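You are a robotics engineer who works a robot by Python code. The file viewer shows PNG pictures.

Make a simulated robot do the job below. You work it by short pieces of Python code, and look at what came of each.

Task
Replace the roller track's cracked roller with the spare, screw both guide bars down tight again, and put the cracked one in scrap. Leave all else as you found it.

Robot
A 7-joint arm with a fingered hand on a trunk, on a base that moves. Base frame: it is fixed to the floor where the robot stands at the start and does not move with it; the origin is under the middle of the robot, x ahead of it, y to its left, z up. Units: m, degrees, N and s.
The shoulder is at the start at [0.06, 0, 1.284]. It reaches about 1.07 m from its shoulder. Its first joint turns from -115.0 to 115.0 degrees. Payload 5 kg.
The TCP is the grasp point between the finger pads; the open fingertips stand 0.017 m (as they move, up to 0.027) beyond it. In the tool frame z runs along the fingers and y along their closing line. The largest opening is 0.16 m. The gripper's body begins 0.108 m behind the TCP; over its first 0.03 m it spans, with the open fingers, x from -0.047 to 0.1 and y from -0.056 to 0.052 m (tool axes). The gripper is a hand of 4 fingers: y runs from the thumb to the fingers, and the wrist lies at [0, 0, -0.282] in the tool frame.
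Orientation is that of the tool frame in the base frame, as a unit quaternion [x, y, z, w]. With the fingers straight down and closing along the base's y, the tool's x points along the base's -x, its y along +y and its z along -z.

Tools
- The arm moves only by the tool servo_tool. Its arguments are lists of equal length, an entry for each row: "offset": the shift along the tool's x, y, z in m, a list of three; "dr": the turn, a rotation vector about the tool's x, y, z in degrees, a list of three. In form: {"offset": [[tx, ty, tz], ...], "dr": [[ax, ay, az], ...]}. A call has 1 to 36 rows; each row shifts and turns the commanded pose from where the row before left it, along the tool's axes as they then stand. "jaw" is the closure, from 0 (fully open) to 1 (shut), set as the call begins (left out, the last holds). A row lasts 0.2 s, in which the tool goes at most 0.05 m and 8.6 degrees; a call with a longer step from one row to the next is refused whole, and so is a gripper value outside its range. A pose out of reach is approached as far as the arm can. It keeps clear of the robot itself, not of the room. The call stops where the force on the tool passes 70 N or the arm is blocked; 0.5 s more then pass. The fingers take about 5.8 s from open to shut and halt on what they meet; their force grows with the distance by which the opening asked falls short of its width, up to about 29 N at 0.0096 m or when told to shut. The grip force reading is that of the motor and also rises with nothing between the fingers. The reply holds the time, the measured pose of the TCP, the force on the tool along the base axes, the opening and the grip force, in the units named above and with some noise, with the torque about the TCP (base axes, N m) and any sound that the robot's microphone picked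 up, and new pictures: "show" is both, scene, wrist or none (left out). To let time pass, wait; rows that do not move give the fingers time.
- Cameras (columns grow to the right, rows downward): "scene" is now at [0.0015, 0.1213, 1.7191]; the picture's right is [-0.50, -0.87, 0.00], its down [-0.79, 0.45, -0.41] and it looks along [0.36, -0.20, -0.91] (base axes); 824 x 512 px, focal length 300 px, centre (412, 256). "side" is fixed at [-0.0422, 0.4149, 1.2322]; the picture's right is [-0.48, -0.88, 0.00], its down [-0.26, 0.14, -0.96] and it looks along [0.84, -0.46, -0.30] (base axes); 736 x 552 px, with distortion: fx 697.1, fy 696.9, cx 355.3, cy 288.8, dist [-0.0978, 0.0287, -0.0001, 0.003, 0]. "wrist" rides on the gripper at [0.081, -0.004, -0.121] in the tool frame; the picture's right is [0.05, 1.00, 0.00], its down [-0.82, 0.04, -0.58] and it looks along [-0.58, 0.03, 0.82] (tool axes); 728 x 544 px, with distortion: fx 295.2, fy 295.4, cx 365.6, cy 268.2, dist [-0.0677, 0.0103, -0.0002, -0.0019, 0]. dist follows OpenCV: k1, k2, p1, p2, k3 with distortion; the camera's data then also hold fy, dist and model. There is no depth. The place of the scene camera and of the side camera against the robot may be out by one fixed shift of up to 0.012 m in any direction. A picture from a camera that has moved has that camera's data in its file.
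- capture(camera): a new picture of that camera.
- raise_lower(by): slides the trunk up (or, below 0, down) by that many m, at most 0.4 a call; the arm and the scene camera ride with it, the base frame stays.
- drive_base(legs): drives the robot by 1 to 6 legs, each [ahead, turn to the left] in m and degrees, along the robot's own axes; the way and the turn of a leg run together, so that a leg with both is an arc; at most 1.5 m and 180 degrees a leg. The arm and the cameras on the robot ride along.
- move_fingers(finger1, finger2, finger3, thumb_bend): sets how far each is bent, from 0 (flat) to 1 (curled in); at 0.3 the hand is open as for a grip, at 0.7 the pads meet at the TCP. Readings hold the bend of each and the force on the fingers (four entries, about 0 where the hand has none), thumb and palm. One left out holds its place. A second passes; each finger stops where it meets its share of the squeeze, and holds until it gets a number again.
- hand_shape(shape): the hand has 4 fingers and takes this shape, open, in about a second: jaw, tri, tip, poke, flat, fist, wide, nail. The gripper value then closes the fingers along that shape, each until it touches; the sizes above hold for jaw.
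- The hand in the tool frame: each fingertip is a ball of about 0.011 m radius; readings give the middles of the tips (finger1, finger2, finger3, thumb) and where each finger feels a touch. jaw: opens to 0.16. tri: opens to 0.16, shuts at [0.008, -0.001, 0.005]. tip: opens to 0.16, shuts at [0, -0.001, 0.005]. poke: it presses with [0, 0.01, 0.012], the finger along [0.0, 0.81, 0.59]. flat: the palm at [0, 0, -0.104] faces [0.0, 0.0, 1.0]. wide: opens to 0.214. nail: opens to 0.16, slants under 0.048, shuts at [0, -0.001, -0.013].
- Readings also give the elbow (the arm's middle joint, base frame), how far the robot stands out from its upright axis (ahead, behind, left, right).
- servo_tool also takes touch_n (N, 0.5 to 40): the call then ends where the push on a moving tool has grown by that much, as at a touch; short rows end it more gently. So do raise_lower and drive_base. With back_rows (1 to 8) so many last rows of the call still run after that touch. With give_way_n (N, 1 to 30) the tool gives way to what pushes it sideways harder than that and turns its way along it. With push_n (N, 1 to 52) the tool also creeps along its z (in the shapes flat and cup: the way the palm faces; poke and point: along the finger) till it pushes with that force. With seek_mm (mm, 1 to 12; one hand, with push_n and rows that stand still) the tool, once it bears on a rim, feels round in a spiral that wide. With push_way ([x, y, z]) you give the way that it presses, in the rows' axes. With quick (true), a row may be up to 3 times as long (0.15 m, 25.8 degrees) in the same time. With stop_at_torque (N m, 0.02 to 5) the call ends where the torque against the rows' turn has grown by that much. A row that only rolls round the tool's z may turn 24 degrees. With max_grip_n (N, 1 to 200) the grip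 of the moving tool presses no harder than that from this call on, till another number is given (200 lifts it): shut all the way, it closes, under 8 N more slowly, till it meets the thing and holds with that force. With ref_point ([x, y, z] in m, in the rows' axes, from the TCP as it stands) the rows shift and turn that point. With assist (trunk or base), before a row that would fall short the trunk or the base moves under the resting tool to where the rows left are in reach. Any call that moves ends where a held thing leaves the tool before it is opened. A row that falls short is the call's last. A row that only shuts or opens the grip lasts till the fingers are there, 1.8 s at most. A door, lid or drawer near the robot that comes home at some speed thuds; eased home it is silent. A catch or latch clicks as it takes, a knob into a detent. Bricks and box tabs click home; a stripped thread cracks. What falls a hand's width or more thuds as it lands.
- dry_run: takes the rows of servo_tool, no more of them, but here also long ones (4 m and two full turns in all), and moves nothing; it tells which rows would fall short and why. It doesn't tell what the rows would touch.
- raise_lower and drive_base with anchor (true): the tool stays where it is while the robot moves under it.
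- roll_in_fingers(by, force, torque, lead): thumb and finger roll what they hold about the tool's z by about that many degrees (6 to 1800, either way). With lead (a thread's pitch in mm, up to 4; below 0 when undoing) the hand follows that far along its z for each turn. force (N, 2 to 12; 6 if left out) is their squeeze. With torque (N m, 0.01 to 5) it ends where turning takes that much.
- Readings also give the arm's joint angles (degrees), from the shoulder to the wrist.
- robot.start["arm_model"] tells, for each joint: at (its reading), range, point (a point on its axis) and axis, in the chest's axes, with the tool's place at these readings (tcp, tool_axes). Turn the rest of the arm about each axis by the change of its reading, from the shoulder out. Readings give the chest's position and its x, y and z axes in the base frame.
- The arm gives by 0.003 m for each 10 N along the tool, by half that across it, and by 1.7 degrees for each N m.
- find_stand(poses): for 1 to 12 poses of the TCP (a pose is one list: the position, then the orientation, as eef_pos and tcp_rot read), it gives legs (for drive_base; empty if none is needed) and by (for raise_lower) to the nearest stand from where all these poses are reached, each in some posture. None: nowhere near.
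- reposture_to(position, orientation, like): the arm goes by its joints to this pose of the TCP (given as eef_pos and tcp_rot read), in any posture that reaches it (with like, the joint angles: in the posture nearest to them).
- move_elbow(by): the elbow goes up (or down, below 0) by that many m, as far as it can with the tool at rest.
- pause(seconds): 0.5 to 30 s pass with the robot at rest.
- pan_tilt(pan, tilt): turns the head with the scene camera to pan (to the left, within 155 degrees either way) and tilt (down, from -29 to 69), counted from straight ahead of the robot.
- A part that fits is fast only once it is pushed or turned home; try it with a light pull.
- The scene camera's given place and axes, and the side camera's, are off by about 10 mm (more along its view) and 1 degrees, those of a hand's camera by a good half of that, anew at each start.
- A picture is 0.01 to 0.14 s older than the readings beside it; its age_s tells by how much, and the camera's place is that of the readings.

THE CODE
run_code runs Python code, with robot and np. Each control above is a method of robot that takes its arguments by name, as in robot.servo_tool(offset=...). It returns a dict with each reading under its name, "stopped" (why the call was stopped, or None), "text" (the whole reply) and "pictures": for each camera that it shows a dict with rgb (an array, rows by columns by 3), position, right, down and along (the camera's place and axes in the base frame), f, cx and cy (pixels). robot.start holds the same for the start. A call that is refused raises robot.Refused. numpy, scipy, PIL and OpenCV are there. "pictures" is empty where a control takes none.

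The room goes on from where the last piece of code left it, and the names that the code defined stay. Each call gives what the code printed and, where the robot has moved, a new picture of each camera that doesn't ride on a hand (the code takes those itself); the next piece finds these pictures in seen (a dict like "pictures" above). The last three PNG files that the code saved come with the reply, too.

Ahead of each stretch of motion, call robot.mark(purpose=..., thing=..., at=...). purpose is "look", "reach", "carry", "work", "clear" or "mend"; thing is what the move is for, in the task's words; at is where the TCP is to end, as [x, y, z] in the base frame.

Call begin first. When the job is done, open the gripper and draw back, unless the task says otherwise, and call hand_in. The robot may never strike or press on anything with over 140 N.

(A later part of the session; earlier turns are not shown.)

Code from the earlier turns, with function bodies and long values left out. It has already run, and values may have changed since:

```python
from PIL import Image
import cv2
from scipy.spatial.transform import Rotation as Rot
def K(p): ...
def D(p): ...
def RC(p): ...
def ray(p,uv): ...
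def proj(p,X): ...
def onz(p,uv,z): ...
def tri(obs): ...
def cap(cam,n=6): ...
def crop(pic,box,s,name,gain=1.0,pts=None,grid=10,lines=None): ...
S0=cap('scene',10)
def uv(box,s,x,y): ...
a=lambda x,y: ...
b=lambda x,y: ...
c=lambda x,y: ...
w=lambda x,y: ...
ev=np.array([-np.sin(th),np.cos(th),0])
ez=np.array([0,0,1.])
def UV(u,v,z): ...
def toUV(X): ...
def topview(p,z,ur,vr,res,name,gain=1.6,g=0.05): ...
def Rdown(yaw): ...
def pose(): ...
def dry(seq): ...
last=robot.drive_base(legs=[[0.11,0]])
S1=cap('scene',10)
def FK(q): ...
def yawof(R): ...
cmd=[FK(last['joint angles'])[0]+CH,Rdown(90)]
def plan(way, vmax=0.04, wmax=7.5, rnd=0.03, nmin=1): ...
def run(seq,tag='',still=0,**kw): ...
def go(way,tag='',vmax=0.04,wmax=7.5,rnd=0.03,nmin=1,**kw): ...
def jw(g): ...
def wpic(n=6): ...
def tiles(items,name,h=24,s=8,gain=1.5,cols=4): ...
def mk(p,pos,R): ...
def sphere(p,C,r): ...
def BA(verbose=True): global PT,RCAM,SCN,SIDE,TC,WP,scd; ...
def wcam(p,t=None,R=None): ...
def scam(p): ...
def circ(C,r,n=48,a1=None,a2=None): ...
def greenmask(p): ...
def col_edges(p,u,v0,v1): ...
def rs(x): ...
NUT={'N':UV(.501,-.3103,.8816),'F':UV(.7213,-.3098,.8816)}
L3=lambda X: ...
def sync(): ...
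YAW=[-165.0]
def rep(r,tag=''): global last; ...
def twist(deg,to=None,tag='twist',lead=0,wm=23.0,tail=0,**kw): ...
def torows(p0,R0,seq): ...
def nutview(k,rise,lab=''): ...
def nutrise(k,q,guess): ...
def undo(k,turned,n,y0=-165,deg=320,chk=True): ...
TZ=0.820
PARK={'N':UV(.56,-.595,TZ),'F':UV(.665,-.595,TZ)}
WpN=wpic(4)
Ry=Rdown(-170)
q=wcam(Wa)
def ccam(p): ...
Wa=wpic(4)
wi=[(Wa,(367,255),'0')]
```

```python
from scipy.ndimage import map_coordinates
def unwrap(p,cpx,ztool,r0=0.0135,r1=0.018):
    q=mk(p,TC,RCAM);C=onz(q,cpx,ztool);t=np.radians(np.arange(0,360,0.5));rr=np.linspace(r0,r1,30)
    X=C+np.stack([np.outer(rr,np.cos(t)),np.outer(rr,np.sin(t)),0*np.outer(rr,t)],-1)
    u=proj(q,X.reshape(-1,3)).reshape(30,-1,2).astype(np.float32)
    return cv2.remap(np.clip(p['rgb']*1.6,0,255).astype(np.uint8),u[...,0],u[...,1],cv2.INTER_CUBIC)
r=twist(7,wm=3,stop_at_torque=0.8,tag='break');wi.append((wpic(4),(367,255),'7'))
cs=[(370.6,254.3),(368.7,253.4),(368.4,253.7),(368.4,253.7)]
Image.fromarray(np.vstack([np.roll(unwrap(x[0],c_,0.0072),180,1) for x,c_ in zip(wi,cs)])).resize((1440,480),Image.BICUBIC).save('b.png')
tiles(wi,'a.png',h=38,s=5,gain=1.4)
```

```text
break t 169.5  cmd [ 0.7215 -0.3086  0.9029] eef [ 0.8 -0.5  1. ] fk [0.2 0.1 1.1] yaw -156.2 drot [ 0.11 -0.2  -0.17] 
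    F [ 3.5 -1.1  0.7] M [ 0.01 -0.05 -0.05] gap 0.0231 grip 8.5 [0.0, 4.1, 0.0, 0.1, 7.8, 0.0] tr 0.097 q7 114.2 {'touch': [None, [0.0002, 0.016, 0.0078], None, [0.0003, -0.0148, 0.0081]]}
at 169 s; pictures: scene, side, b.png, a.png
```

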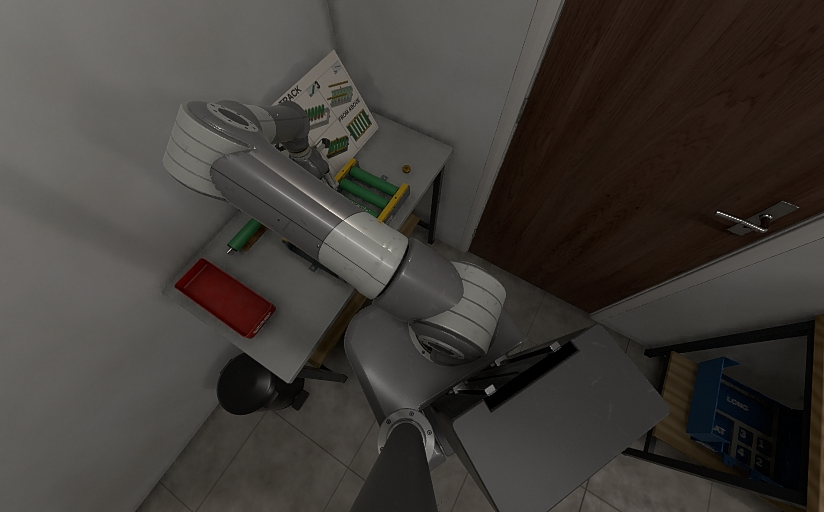

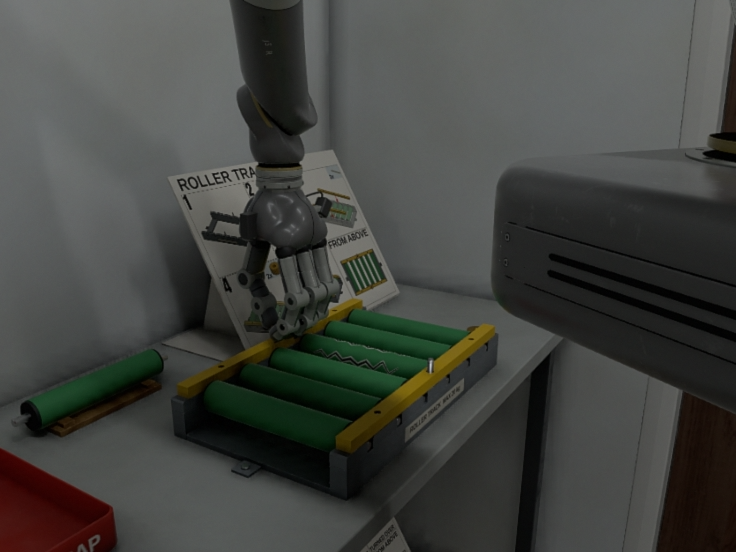

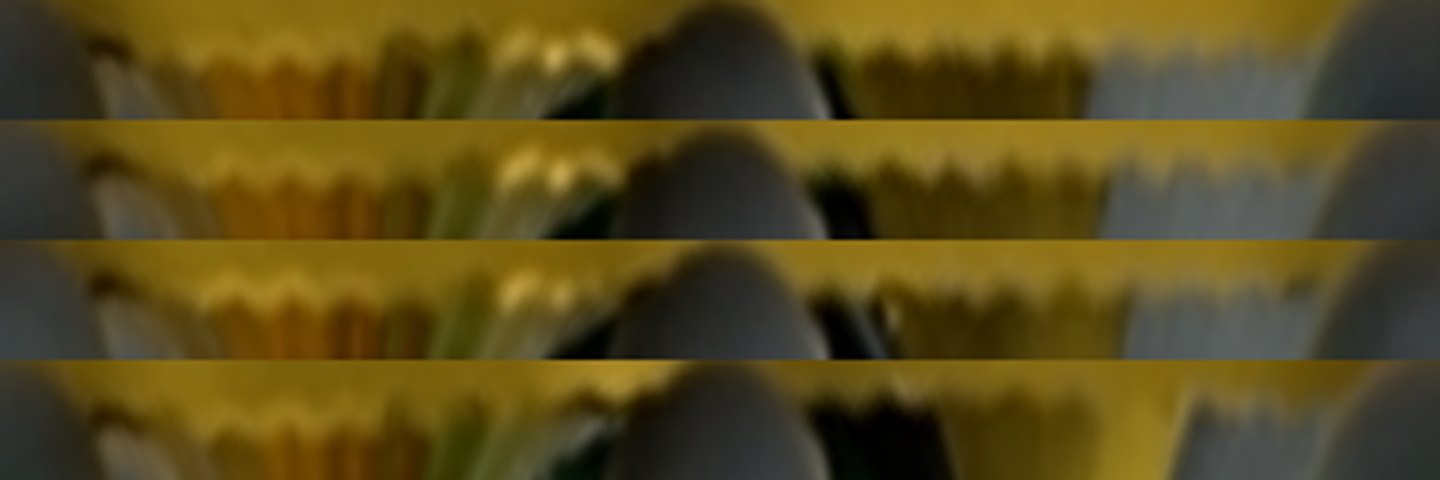

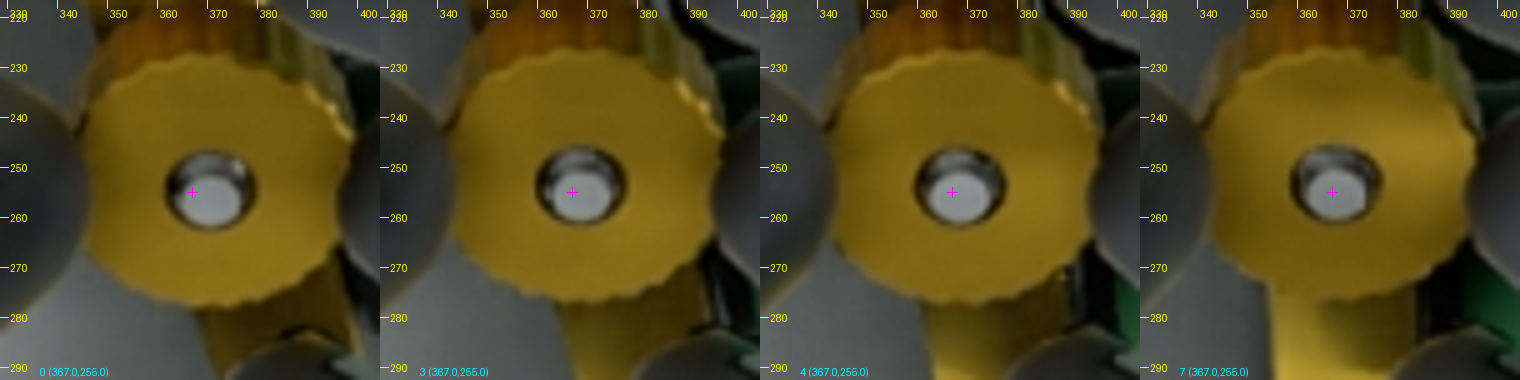

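```python
def spin_off(k,ys):
    its=[]
    for i,(y0,y1) in enumerate(ys):
        if y0 is not None:
            r=twist(y0-YAW[0],tag='back',lead=1,jaw=jw(0.038),stop_at_torque=0.3)
            if r['stopped']:return False
            its.append((wpic(3),(367,255),str(i)))
        r=twist(y1-YAW[0],to=NUT[k]+ez*.0222,tag='undo',lead=0 if y0 is None else 1,jaw=jw(0.023),max_grip_n=10,stop_at_torque=0.3)
        if r['stopped']:return False
    tiles(its,'b.png',h=42,s=4,gain=1.4)
    return True
if spin_off('F',[(None,160),(-180,160),(-180,160),(-180,160)]):
    Wb=wpic(4)
    robot.mark(purpose='carry',thing='far guide bar nut',at=L3(PARK['F']+ez*.019))
    go([(cmd[0]+ez*.004,cmd[1])],'lift',vmax=0.003)
    Wc=wpic(4)
    tiles([(Wb,(367,255),'b'),(Wc,(367,255),'c')],'a.png',h=48,s=6,gain=1.4)
```

```text
undo t 172.8  cmd [ 0.7215 -0.3086  0.9038] eef [-0.4 -1.8  0.6] fk [ 0.9 -0.9  1.5] yaw 160.2 drot [0.   0.   0.21] 
    F [1.2 0.3 0.1] M [ 0.03 -0.01 -0.05] gap 0.024 grip 0.0 [0.0, 3.3, 0.1, 0.1, 3.7, 0.0] tr 0.097 q7 -142.8 {'touch': [None, [0.0006, 0.016, 0.0076], None, [-0.0007, -0.0154, 0.0075]]}
back t 177.0  cmd [ 0.7215 -0.3086  0.9038] eef [ 0.3 -0.8  0.4] fk [ 0.7 -0.4  2.4] yaw 179.5 drot [ 0.08  0.14 -0.49] 
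    F [0.3 0.2 0.4] M [ 0.01 -0.    0.01] gap 0.039 grip 0.0 [0.1, 0.1, 0.0, 0.0, 0.0, 0.0] tr 0.097 q7 135.8 
undo t 181.5  cmd [ 0.7215 -0.3086  0.9038] eef [ 1.3 -1.8  1.8] fk [ 1.6 -1.3  1.8] yaw 160.0 drot [-0.09 -0.24  0.05] 
    F [ 1.  -1.3  2.4] M [-0.01  0.   -0.02] gap 0.0246 grip 4.1 [0.0, 3.0, 0.1, 0.0, 4.3, 0.0] tr 0.097 q7 -142.5 {'touch': [None, [-0.0003, 0.0162, 0.007], None, [-0.0002, -0.0142, 0.0068]]}
back t 186.2  cmd [ 0.7215 -0.3086  0.9038] eef [-1.2 -0.2  0.4] fk [-0.   0.1  1.8] yaw 179.9 drot [ 0.42 -0.24 -0.08] 
    F [-0.4 -0.1  0.7] M [0.   0.   0.01] gap 0.0378 grip 0.0 [0.0, 0.1, 0.0, 0.0, 0.0, 0.1] tr 0.097 q7 134.9 
undo t 190.7  cmd [ 0.7215 -0.3086  0.9038] eef [ 0.8 -0.4  2.1] fk [-0.1 -1.1  2.1] yaw 160.0 drot [-0.08 -0.35  0.05] 
    F [ 1.6 -2.7  2.1] M [-0.04  0.02 -0.01] gap 0.0256 grip 7.7 [0.0, 4.2, 0.0, 0.1, 6.9, 0.0] tr 0.097 q7 -142.8 {'touch': [None, [-0.0011, 0.0168, 0.0064], None, [0.0017, -0.0153, 0.0061]]}
back t 195.3  cmd [ 0.7215 -0.3086  0.9038] eef [-0.8  1.2  1.2] fk [1.  0.3 0.5] yaw 179.8 drot [ 0.31 -0.27 -0.16] 
    F [-1.3  0.1 -0.2] M [0. 0. 0.] gap 0.0379 grip 0.0 [0.0, 0.1, 0.1, 0.1, 0.1, 0.0] tr 0.097 q7 134.6 
undo t 199.8  cmd [ 0.7215 -0.3086  0.9038] eef [ 1.1 -1.   1.1] fk [ 0.7 -0.9  1.5] yaw 160.2 drot [0.23 0.02 0.21] 
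    F [ 3.7 -1.3  1. ] M [0.   0.01 0.01] gap 0.0256 grip 8.6 [0.1, 4.7, 0.0, 0.0, 8.1, 0.0] tr 0.097 q7 -142.8 {'touch': [None, [-0.0019, 0.0163, 0.0072], None, [0.0012, -0.016, 0.0041]]}
lift t 200.7  cmd [ 0.7215 -0.3086  0.9078] eef [ 0.6 -1.  -1.4] fk [ 0.9 -0.3 -0.8] yaw 159.9 drot [ 0.22  0.14 -0.11] 
    F [ 1.7 -0.4 -4.7] M [ 0.03 -0.01 -0.01] gap 0.0252 grip 7.0 [0.0, 4.1, 0.1, 0.0, 5.1, 0.1] tr 0.097 q7 -142.8 {'touch': [None, [-0.0009, 0.0161, 0.0071], None, [0.0013, -0.0159, 0.0061]]}
at 201 s; pictures: scene, side, b.png, a.png
```

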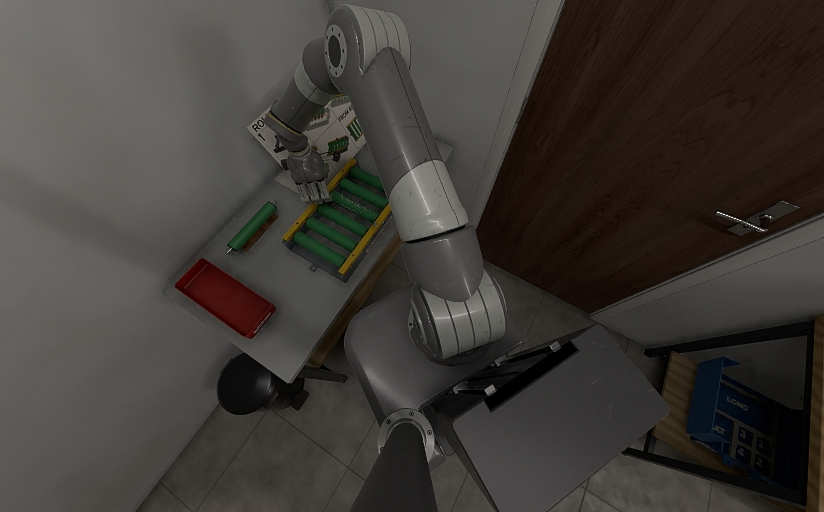

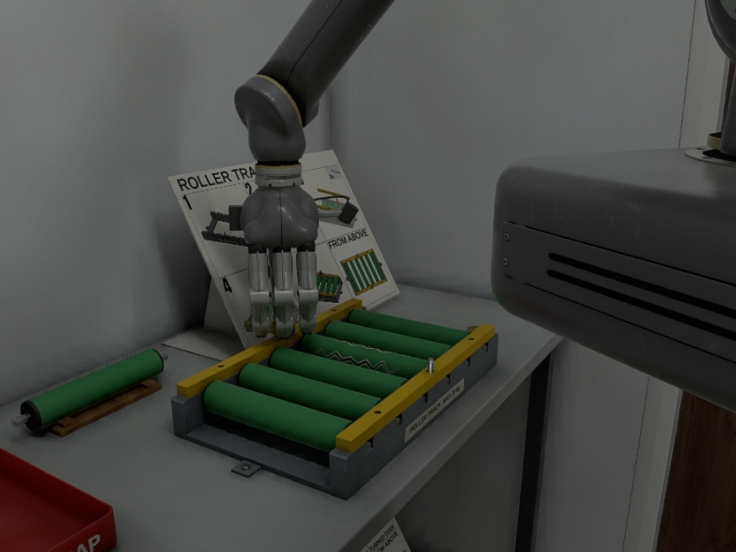

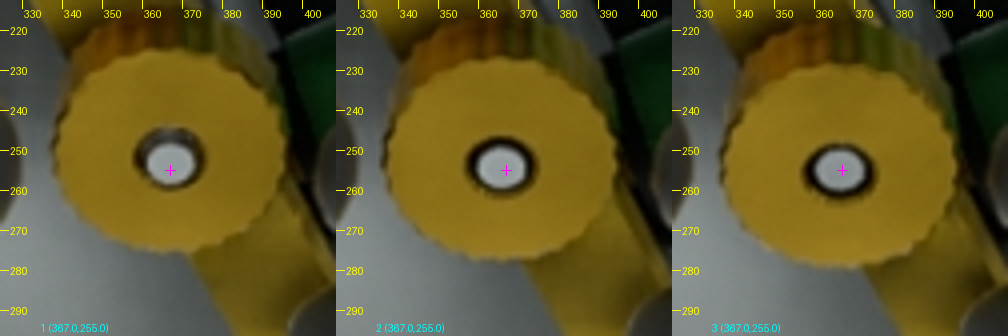

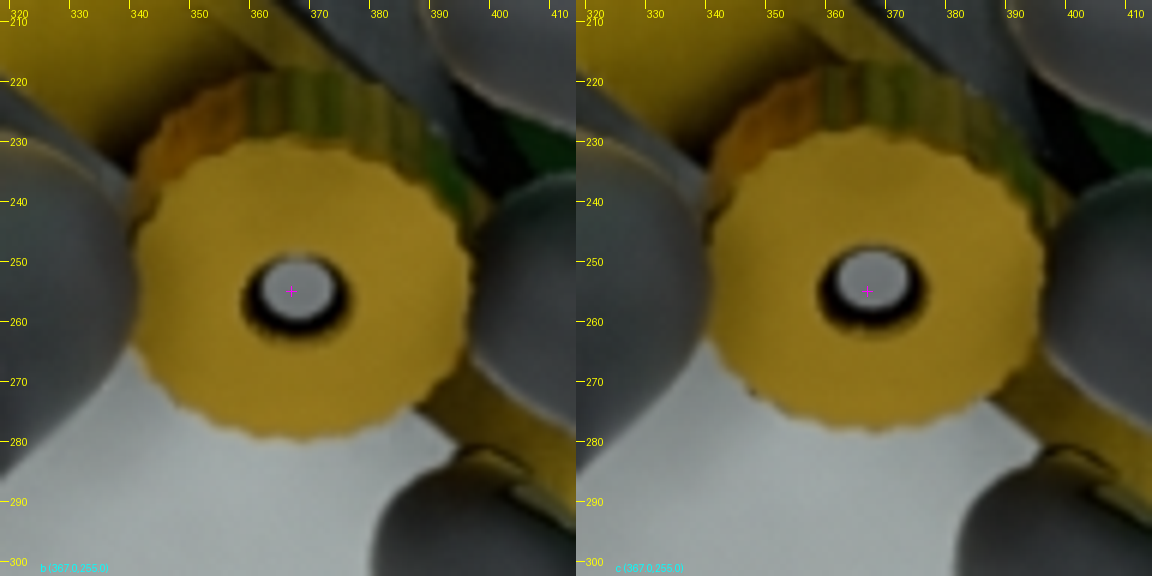

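```python
robot.mark(purpose='work',thing='far guide bar nut',at=L3(NUT['F']+ez*.0222))
r=twist(-175-YAW[0],to=NUT['F']+ez*.0212,tag='back',lead=1,jaw=jw(0.038),stop_at_torque=0.3)
if not r['stopped']: r=twist(119.3-YAW[0],to=NUT['F']+ez*.0218,tag='undo',lead=1,jaw=jw(0.023),stop_at_torque=0.3)
if not r['stopped']:
    Wb=wpic(4)
    robot.mark(purpose='carry',thing='far guide bar nut',at=L3(PARK['F']+ez*.019))
    go([(cmd[0]+ez*.004,cmd[1])],'lift',vmax=0.003)
    Wc=wpic(4)
    tiles([(Wb,(367,255),'b'),(Wc,(367,255),'c')],'a.png',h=48,s=6,gain=1.4)
```

```text
back t 205.8  cmd [ 0.7215 -0.3086  0.9028] eef [ 0.7 -0.4  1.3] fk [-0.5 -0.4  1.1] yaw -175.1 drot [ 0.25 -0.04 -0.13] 
    F [0.8 0.4 0.9] M [ 0.01  0.02 -0.01] gap 0.0379 grip 0.0 [0.0, 0.0, 0.0, 0.0, 0.0, 0.0] tr 0.097 q7 131.7 
undo t 209.9  cmd [ 0.7215 -0.3086  0.9034] eef [ 0.5 -2.4 -0. ] fk [ 0.9 -1.4  1.2] yaw 119.5 drot [ 0.11 -0.03  0.25] 
    F [ 0.1 -2.2 -0.1] M [0.   0.01 0.  ] gap 0.0263 grip 9.7 [0.1, 5.3, 0.0, 0.1, 7.7, 0.0] tr 0.097 q7 -106.0 {'touch': [None, [0.0015, 0.0177, 0.0059], None, [0.0, -0.0144, 0.0042]]}
lift t 210.7  cmd [ 0.7215 -0.3086  0.9074] eef [-0.  -1.4 -0.7] fk [ 0.6 -1.1  0. ] yaw 119.2 drot [-0.03 -0.11 -0.12] 
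    F [ 0.7 -3.9 -1.2] M [-0.01 -0.   -0.03] gap 0.0263 grip 10.1 [0.0, 4.9, 0.0, 0.1, 7.9, 0.1] tr 0.097 q7 -105.9 {'touch': [None, [0.0005, 0.0179, 0.0056], None, [-0.0011, -0.0143, 0.0042]]}
at 211 s; pictures: scene, side, a.png
```

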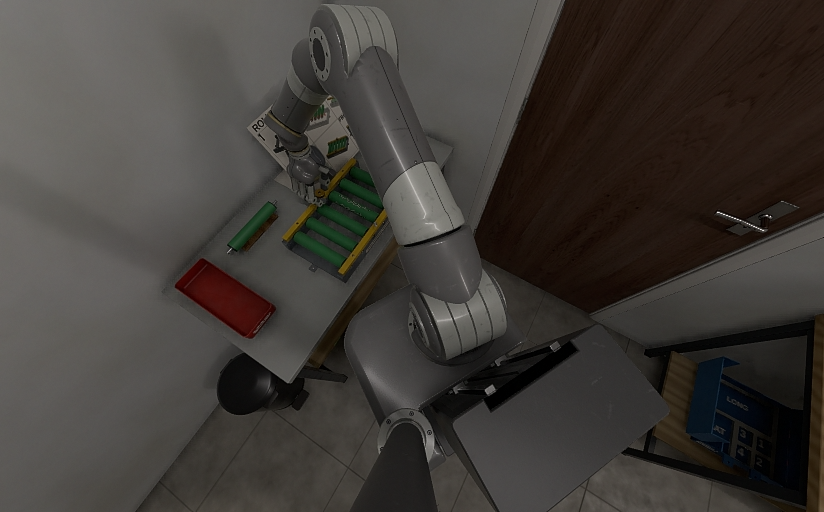

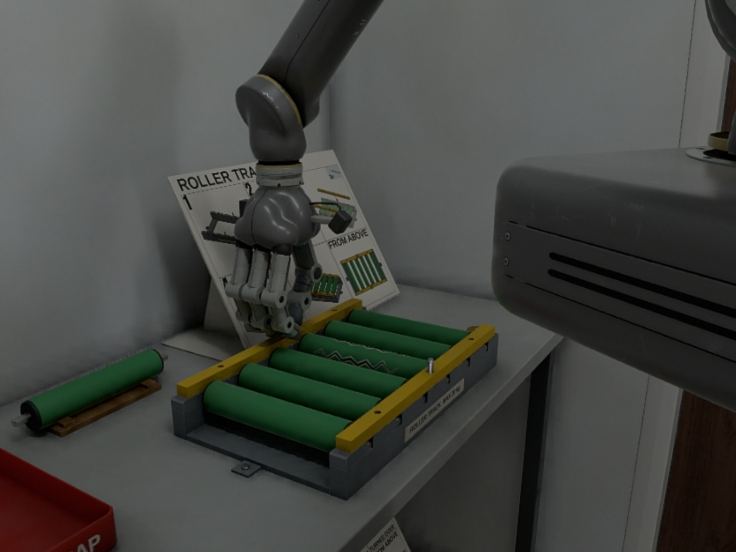

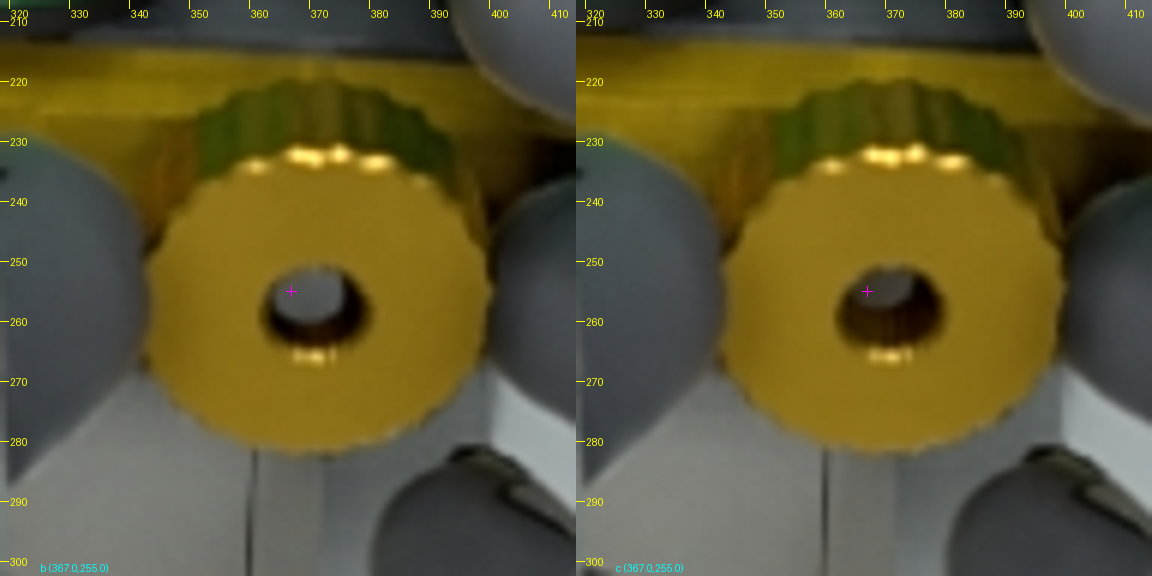

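```python
PARK['F']=UV(.655,-.615,TZ);Ry=Rdown(119.3)
p=cmd[0]-ev*.0015
seq=[(p+ez*.003,Ry),(p+ez*.008,Ry)]
c0=list(cmd);cmd[0]=seq[-1][0]
seq+=plan([(p+ez*.045,Ry),(PARK['F']+ez*.12,Ry),(PARK['F']+ez*.028,Ry)],vmax=0.035,rnd=0.018);cmd[:]=c0
r=run(seq,'carry')
if not r['stopped']:
    go([(PARK['F']+ez*.0188,Ry)],'set',vmax=0.004,still=3)
Wa=wpic(4)
crop(Wa,(0,0,728,544),2,'a.png',1.3,grid=50)
```

```text
carry t 214.5  cmd [ 0.655 -0.615  0.848] eef [-0.2 -0.5  0. ] fk [ 0.4  0.3 -0.5] yaw 119.2 drot [-0.14 -0.08 -0.12] 
    F [-0.1 -0.3 -0.8] M [-0.01 -0.02 -0.06] gap 0.0249 grip 5.3 [0.0, 2.6, 0.0, 0.1, 2.5, 0.0] tr 0.097 q7 -146.0 {'touch': [None, [0.0015, 0.0174, 0.0064], None, [-0.0011, -0.0138, 0.0052]]}
set t 216.4  cmd [ 0.655  -0.615   0.8388] eef [ 0.4 -0.1 -0.2] fk [ 0.1 -0.8  1.1] yaw 119.2 drot [-0.25 -0.05 -0.12] 
    F [ 0.9 -0.8  2.3] M [-0.01 -0.02 -0.01] gap 0.0239 grip 3.1 [0.0, 5.8, 0.0, 0.0, 4.4, 0.0] tr 0.097 q7 -145.9 {'mean force': [0.32, -0.05, 1.54], 'touch': [None, [0.0008, 0.0203, 0.0109], None, [-0.0011, -0.0157, 0.007]]}
at 216 s; pictures: scene, side, a.png
```

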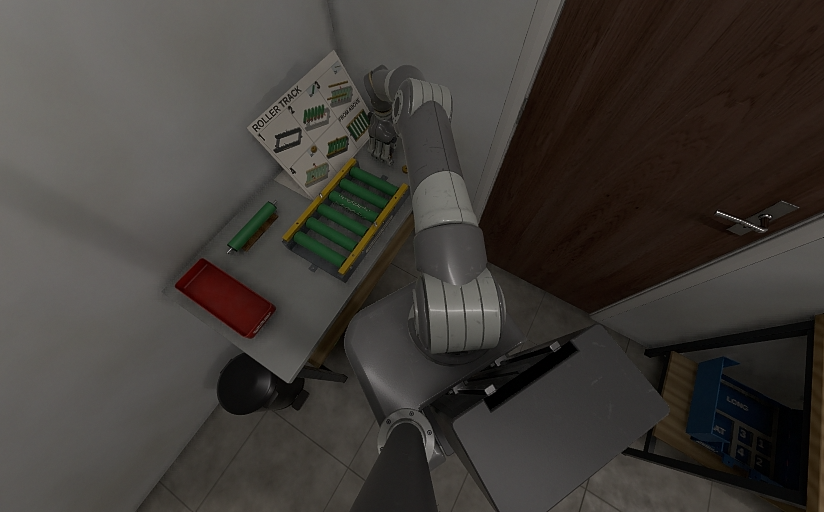

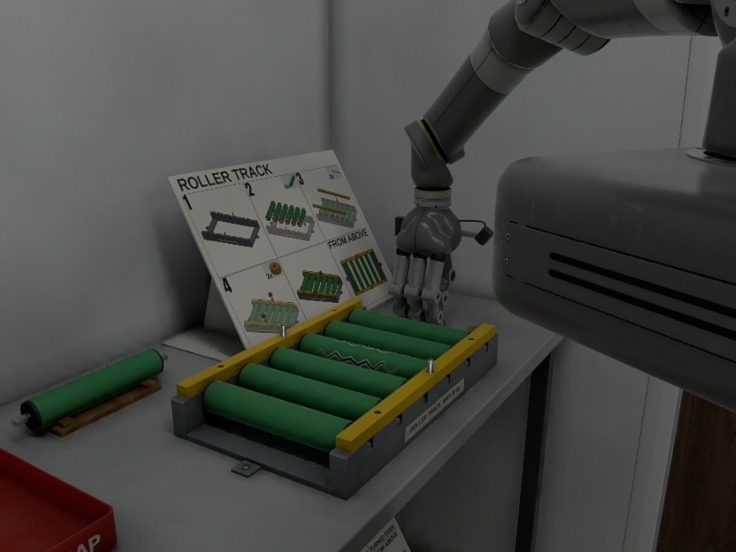

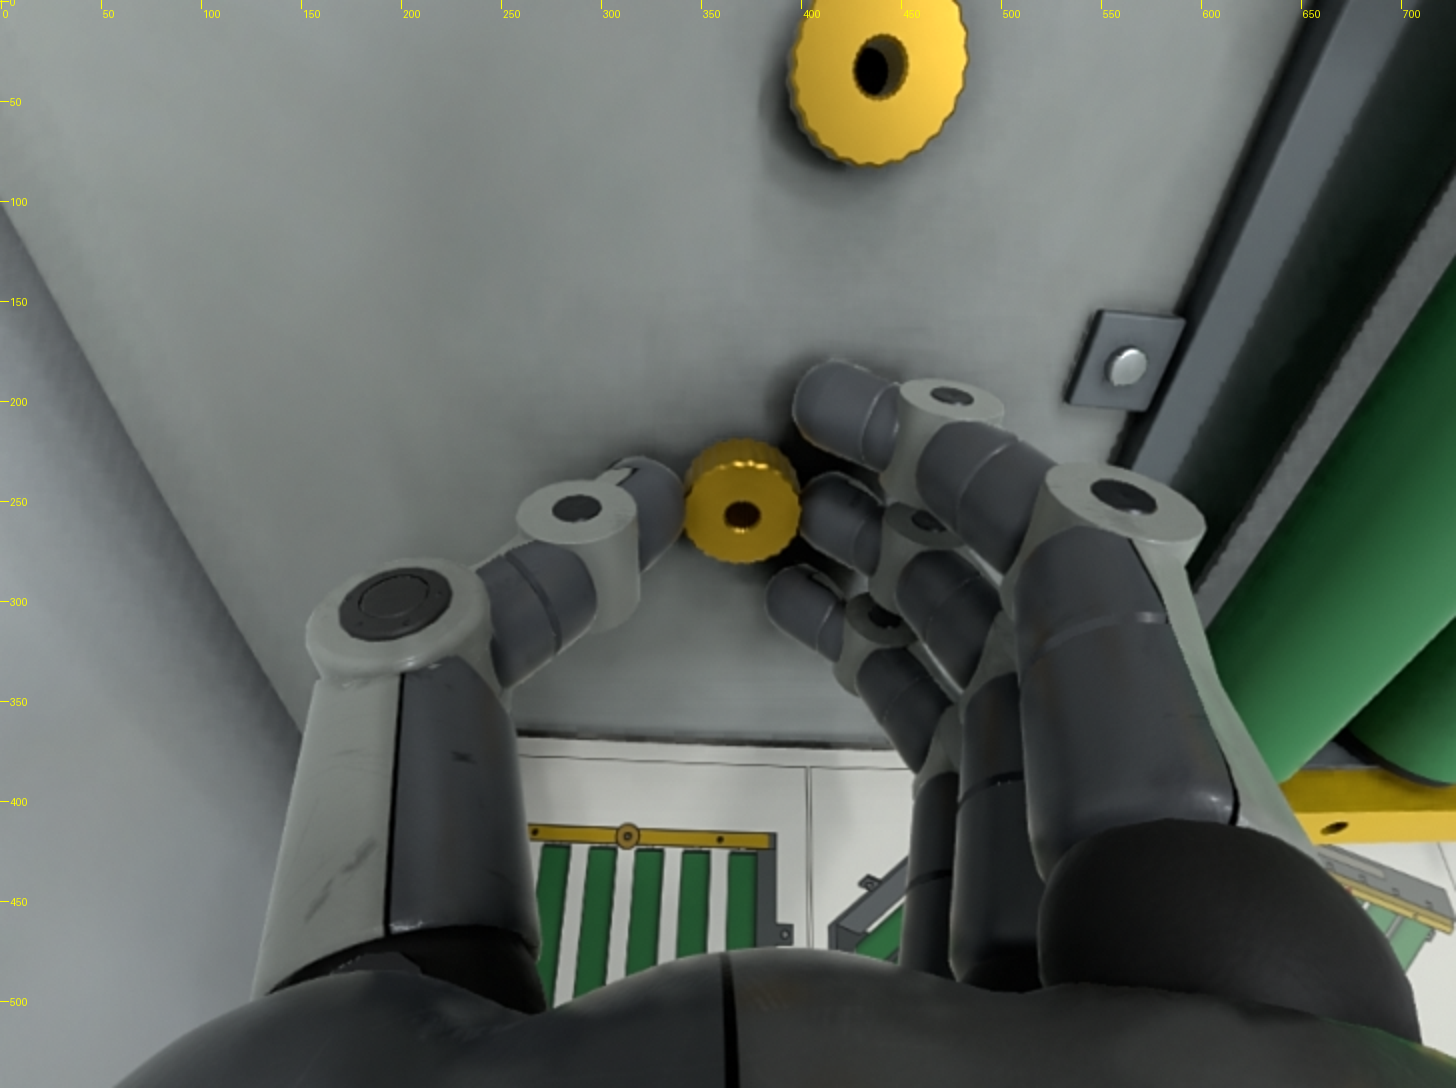

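```python
def sccam(p): return mk(p,np.array([0.1113,0.1213,1.7191])+scd[:3],Rot.from_rotvec(scd[3:])*Rot.from_matrix(RC(S0)))
print('near nut at',toUV(onz(ccam(Wa),w(880,67),TZ+.014)))
q=sccam(S1)
topview(q,TZ,(0.4,1.02),(-0.35,0.3),0.0006,'a.png')
crop(q,(165,190,300,345),8,'b.png',1.7)
for nm,(u1,u2) in {'spareL':((218.5,227.3),(13.5,421.8)),'spareR':((265.7,178.3),(166,356)),'traycorner':((264,278),(112.5,508))}.items():
    X,e=tri([(SCN,u1),(SIDE,u2)]);print(nm,toUV(X),e)
print('tray foot',toUV(onz(SIDE,(117,541),TZ)),'cradle',toUV(onz(SIDE,(61.5,436.3),TZ)),toUV(onz(SIDE,(161,388.5),TZ)))
```

```text
near nut at [ 0.5602 -0.5953  0.834 ]
spareL [0.8677 0.0066 0.8474] [0.001, 0.001]
spareR [ 0.8705 -0.2305  0.846 ] [0.0008, 0.0008]
traycorner [0.6044 0.0689 0.868 ] [0.0073, 0.0073]
tray foot [0.6296 0.059  0.82  ] cradle [ 0.8393 -0.0326  0.82  ] [ 0.8388 -0.1897  0.82  ]
at 216 s; pictures: a.png, b.png
```

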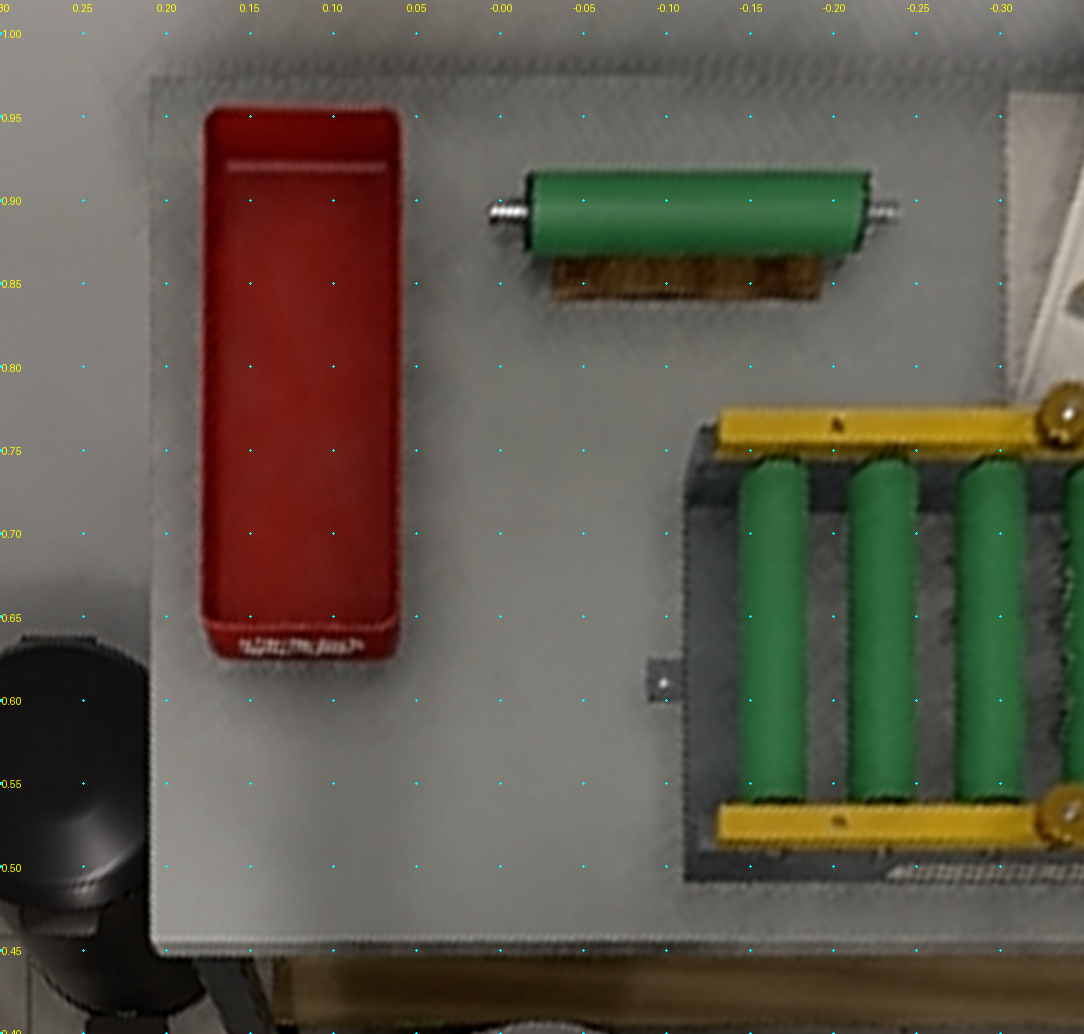

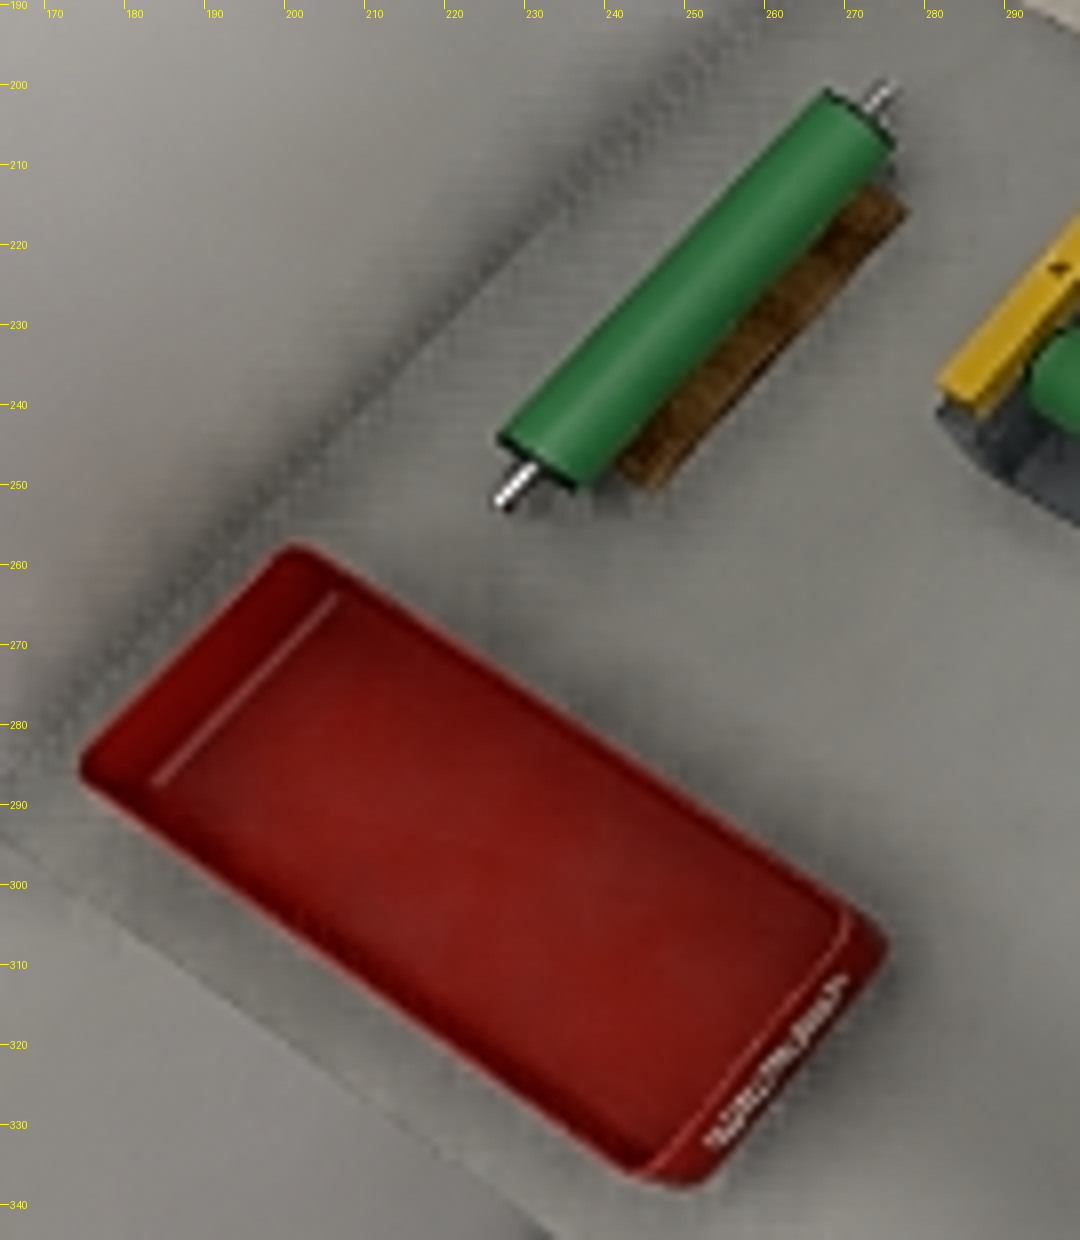

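```python
robot.mark(purpose='clear',thing='far guide bar nut',at=L3(PARK['F']+ez*.1))
run([tuple(cmd)],'open',jaw=jw(0.042))
WpF=wpic(4)
BAR={'F':UV(.7216,-.3090,.868),'N':UV(.5008,-.3102,.868)}
robot.mark(purpose='reach',thing='far guide bar',at=L3(BAR['F']+ez*.017))
Ry=Rdown(29.25)
go([(PARK['F']+ez*.125,cmd[1]),(BAR['F']+ez*.085,Ry),(BAR['F']+ez*.05,Ry)],'to bar',vmax=0.04,wmax=8,rnd=0.02);YAW[0]=29.25
WF2=wpic(5);q=wcam(WF2)
crop(WF2,(0,0,728,544),2,'a.png',1.3,grid=50,pts=proj(q,[PT[k] for k in PT if (PT[k]-q['position'])@q['along']>0.05]))
tiles([(WpF,(367,255),'parked'),(q,proj(q,BAR['F']+ez*.014)[0],'n',[proj(q,circ(BAR['F']+ez*.014,.005)),proj(q,circ(BAR['F']+ez*.0305,.003))]),(q,proj(q,PT['hFR'])[0],'h')],'b.png',h=32,s=8,gain=1.3)
```

```text
open t 217.9  cmd [ 0.655  -0.615   0.8388] eef [-0.1 -0.8  0. ] fk [-0.3 -0.2 -0.2] yaw 119.2 drot [-0.14 -0.08 -0.12] 
    F [ 0.2 -0.1  0. ] M [ 0.04 -0.03  0.  ] gap 0.0444 grip 0.0 [0.0, 0.0, 0.1, 0.0, 0.0, 0.1] tr 0.097 q7 -145.9 {'mean force': [-0.06, 0.19, 0.86]}
to bar t 221.8  cmd [ 0.7216 -0.309   0.918 ] eef [ 0.3 -0.7  0.8] fk [ 0.1 -0.7  0.1] yaw 29.2 drot [-0.04 -0.16 -0.08] 
    F [ 0.6  0.2 -0.1] M [ 0.02 -0.01  0.01] gap 0.0434 grip 0.1 [0.0, 0.0, 0.0, 0.0, 0.0, 0.1] tr 0.097 q7 -30.4
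at 222 s; pictures: scene, side, a.png, b.png
```

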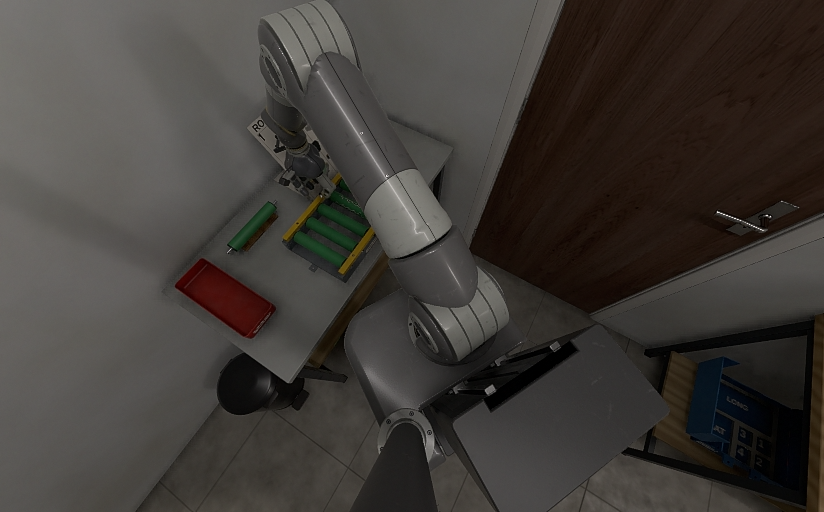

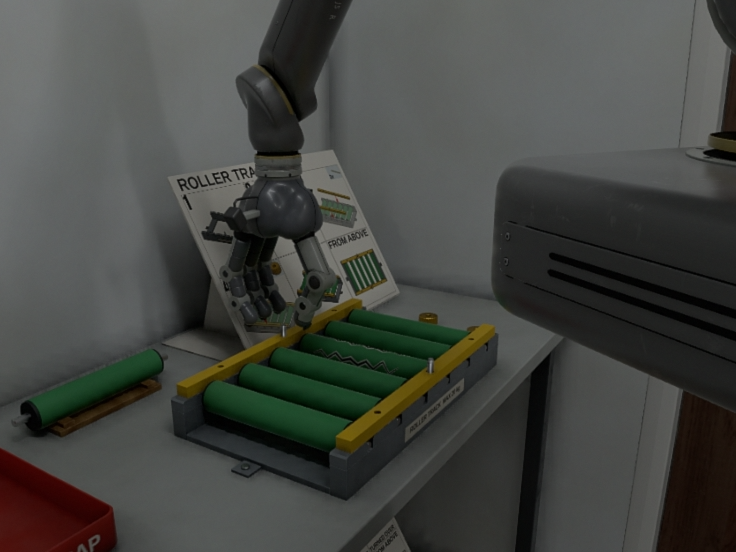

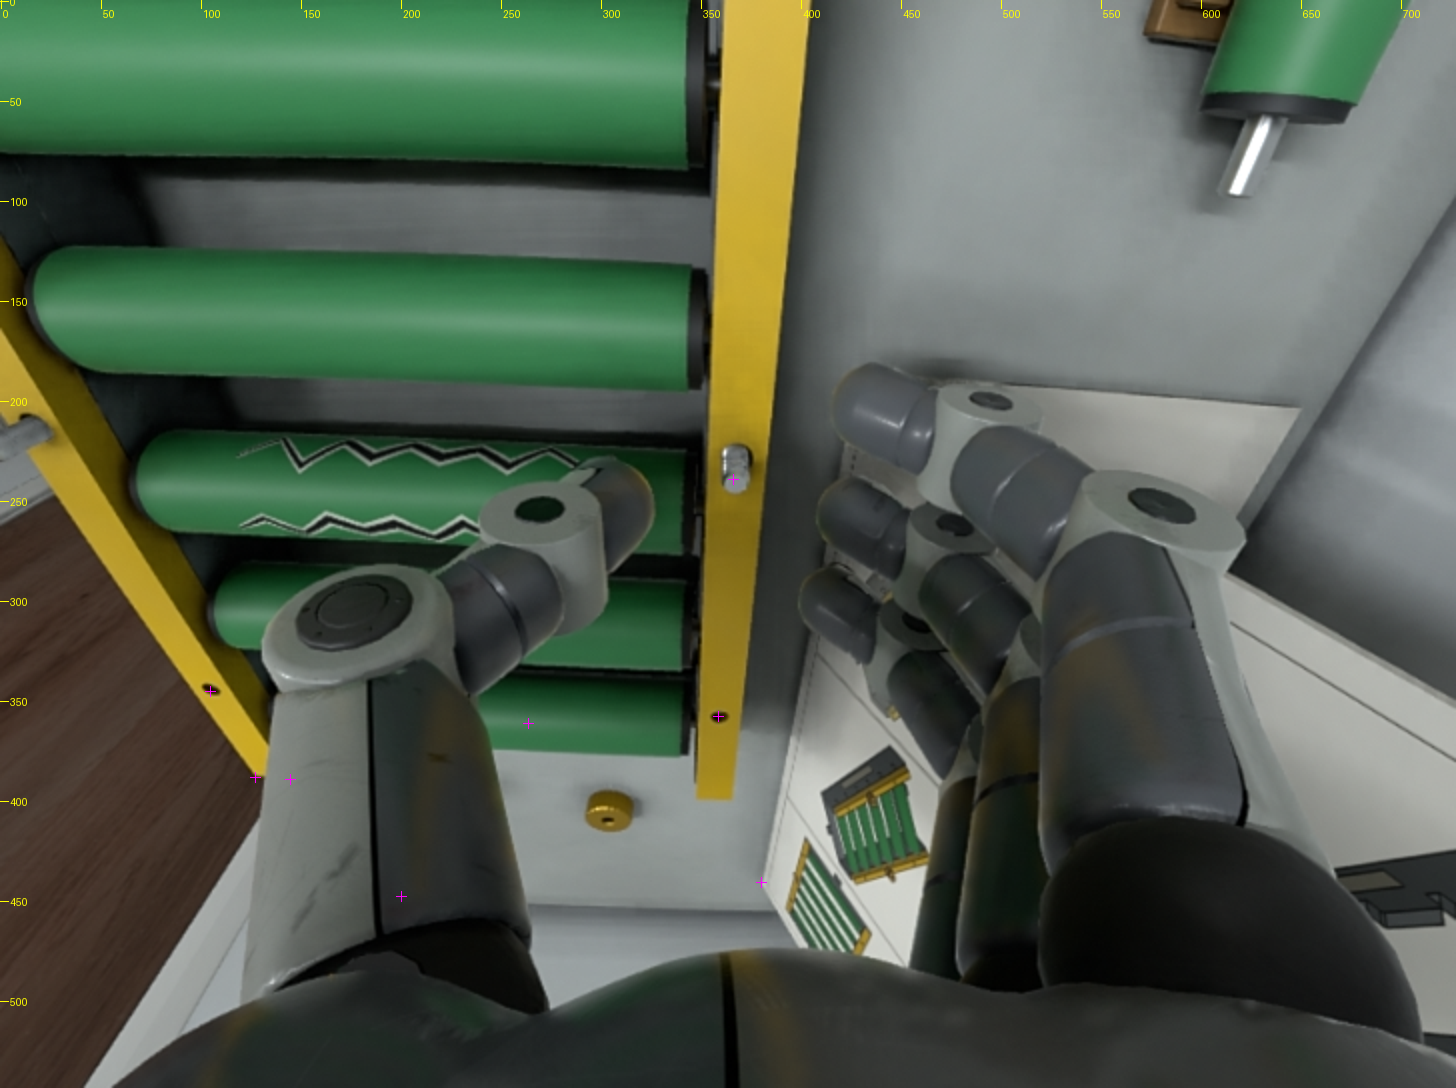

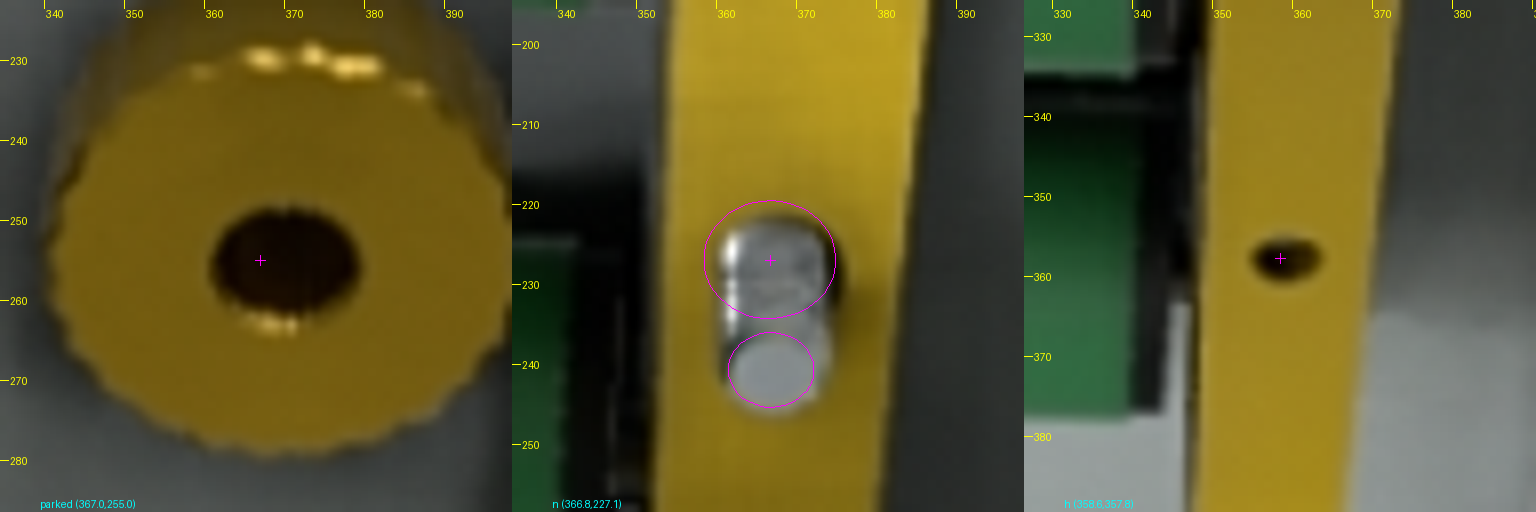

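```python
BAR['F']=UV(.7222,-.3092,.868)
r=go([(BAR['F']+ez*.017,Ry)],'down',vmax=0.012,jaw=jw(.032))
run([tuple(cmd)],'grip',jaw=jw(0.008),max_grip_n=16)
WgF=wpic(5)
print(last['fingertips'])
if abs(last['finger_gap']-0.015)<0.005 and np.linalg.norm(last['wrist_force'])<7:
    robot.mark(purpose='carry',thing='far guide bar',at=L3(UV(.635,-.062,.839)))
    go([(BAR['F']+ez*.027,Ry)],'lift',vmax=0.005,still=2)
Wa=wpic(5);Da=cap('side')
crop(Wa,(164,0,564,480),2.5,'a.png',1.3,grid=50)
crop(Da,(160,270,400,440),5,'b.png',1.7)
```

```text
down t 223.2  cmd [ 0.7222 -0.3092  0.885 ] eef [ 0.7  0.8 -0.2] fk [ 0.6 -0.4  0.5] yaw 29.2 drot [ 0.    0.   -0.08] 
    F [-0.5 -0.2  1.1] M [-0.01  0.   -0.01] gap 0.032 grip 0.1 [0.0, 0.0, 0.0, 0.0, 0.0, 0.0] tr 0.097 q7 -29.6 
grip t 224.5  cmd [ 0.7222 -0.3092  0.885 ] eef [ 0.4  0.9 -0.4] fk [ 0.7 -0.5  1.1] yaw 29.2 drot [ 0.    0.   -0.08] 
    F [-0.3 -0.1  0.3] M [ 0.02 -0.01 -0.02] gap 0.0149 grip 16.2 [5.1, 4.4, 4.9, 0.1, 14.5, 0.0] tr 0.097 q7 -29.6 {'mean force': [0.28, 0.11, 0.02], 'touch': [[0.0297, 0.0084, 0.0062], [-0.0001, 0.0092, 0.0058], [-0.0304, 0.0096, 0.0061], [0.0007, -0.0088, 0.0038]]}
[[0.0299, 0.0171, 0.0059], [0.0001, 0.018, 0.0057], [-0.0292, 0.0177, 0.0062], [-0.0002, -0.0192, 0.0033]]
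lift t 226.0  cmd [ 0.7222 -0.3092  0.895 ] eef [ 0.7 -1.2  0.9] fk [ 0.3 -0.7  0.6] yaw 29.2 drot [ 0.    0.   -0.08] 
    F [ 0.6  0.8 -0.6] M [ 0.01  0.   -0.02] gap 0.0148 grip 16.0 [5.2, 4.3, 5.2, 0.0, 14.5, 0.0] tr 0.097 q7 -29.8 {'mean force': [-0.04, 0.29, -0.89], 'touch': [[0.0309, 0.0089, 0.0061], [-0.0006, 0.0094, 0.0057], [-0.0303, 0.0092, 0.0059], [-0.0003, -0.0084, 0.0034]]}
at 226 s; pictures: scene, side, a.png, b.png
```

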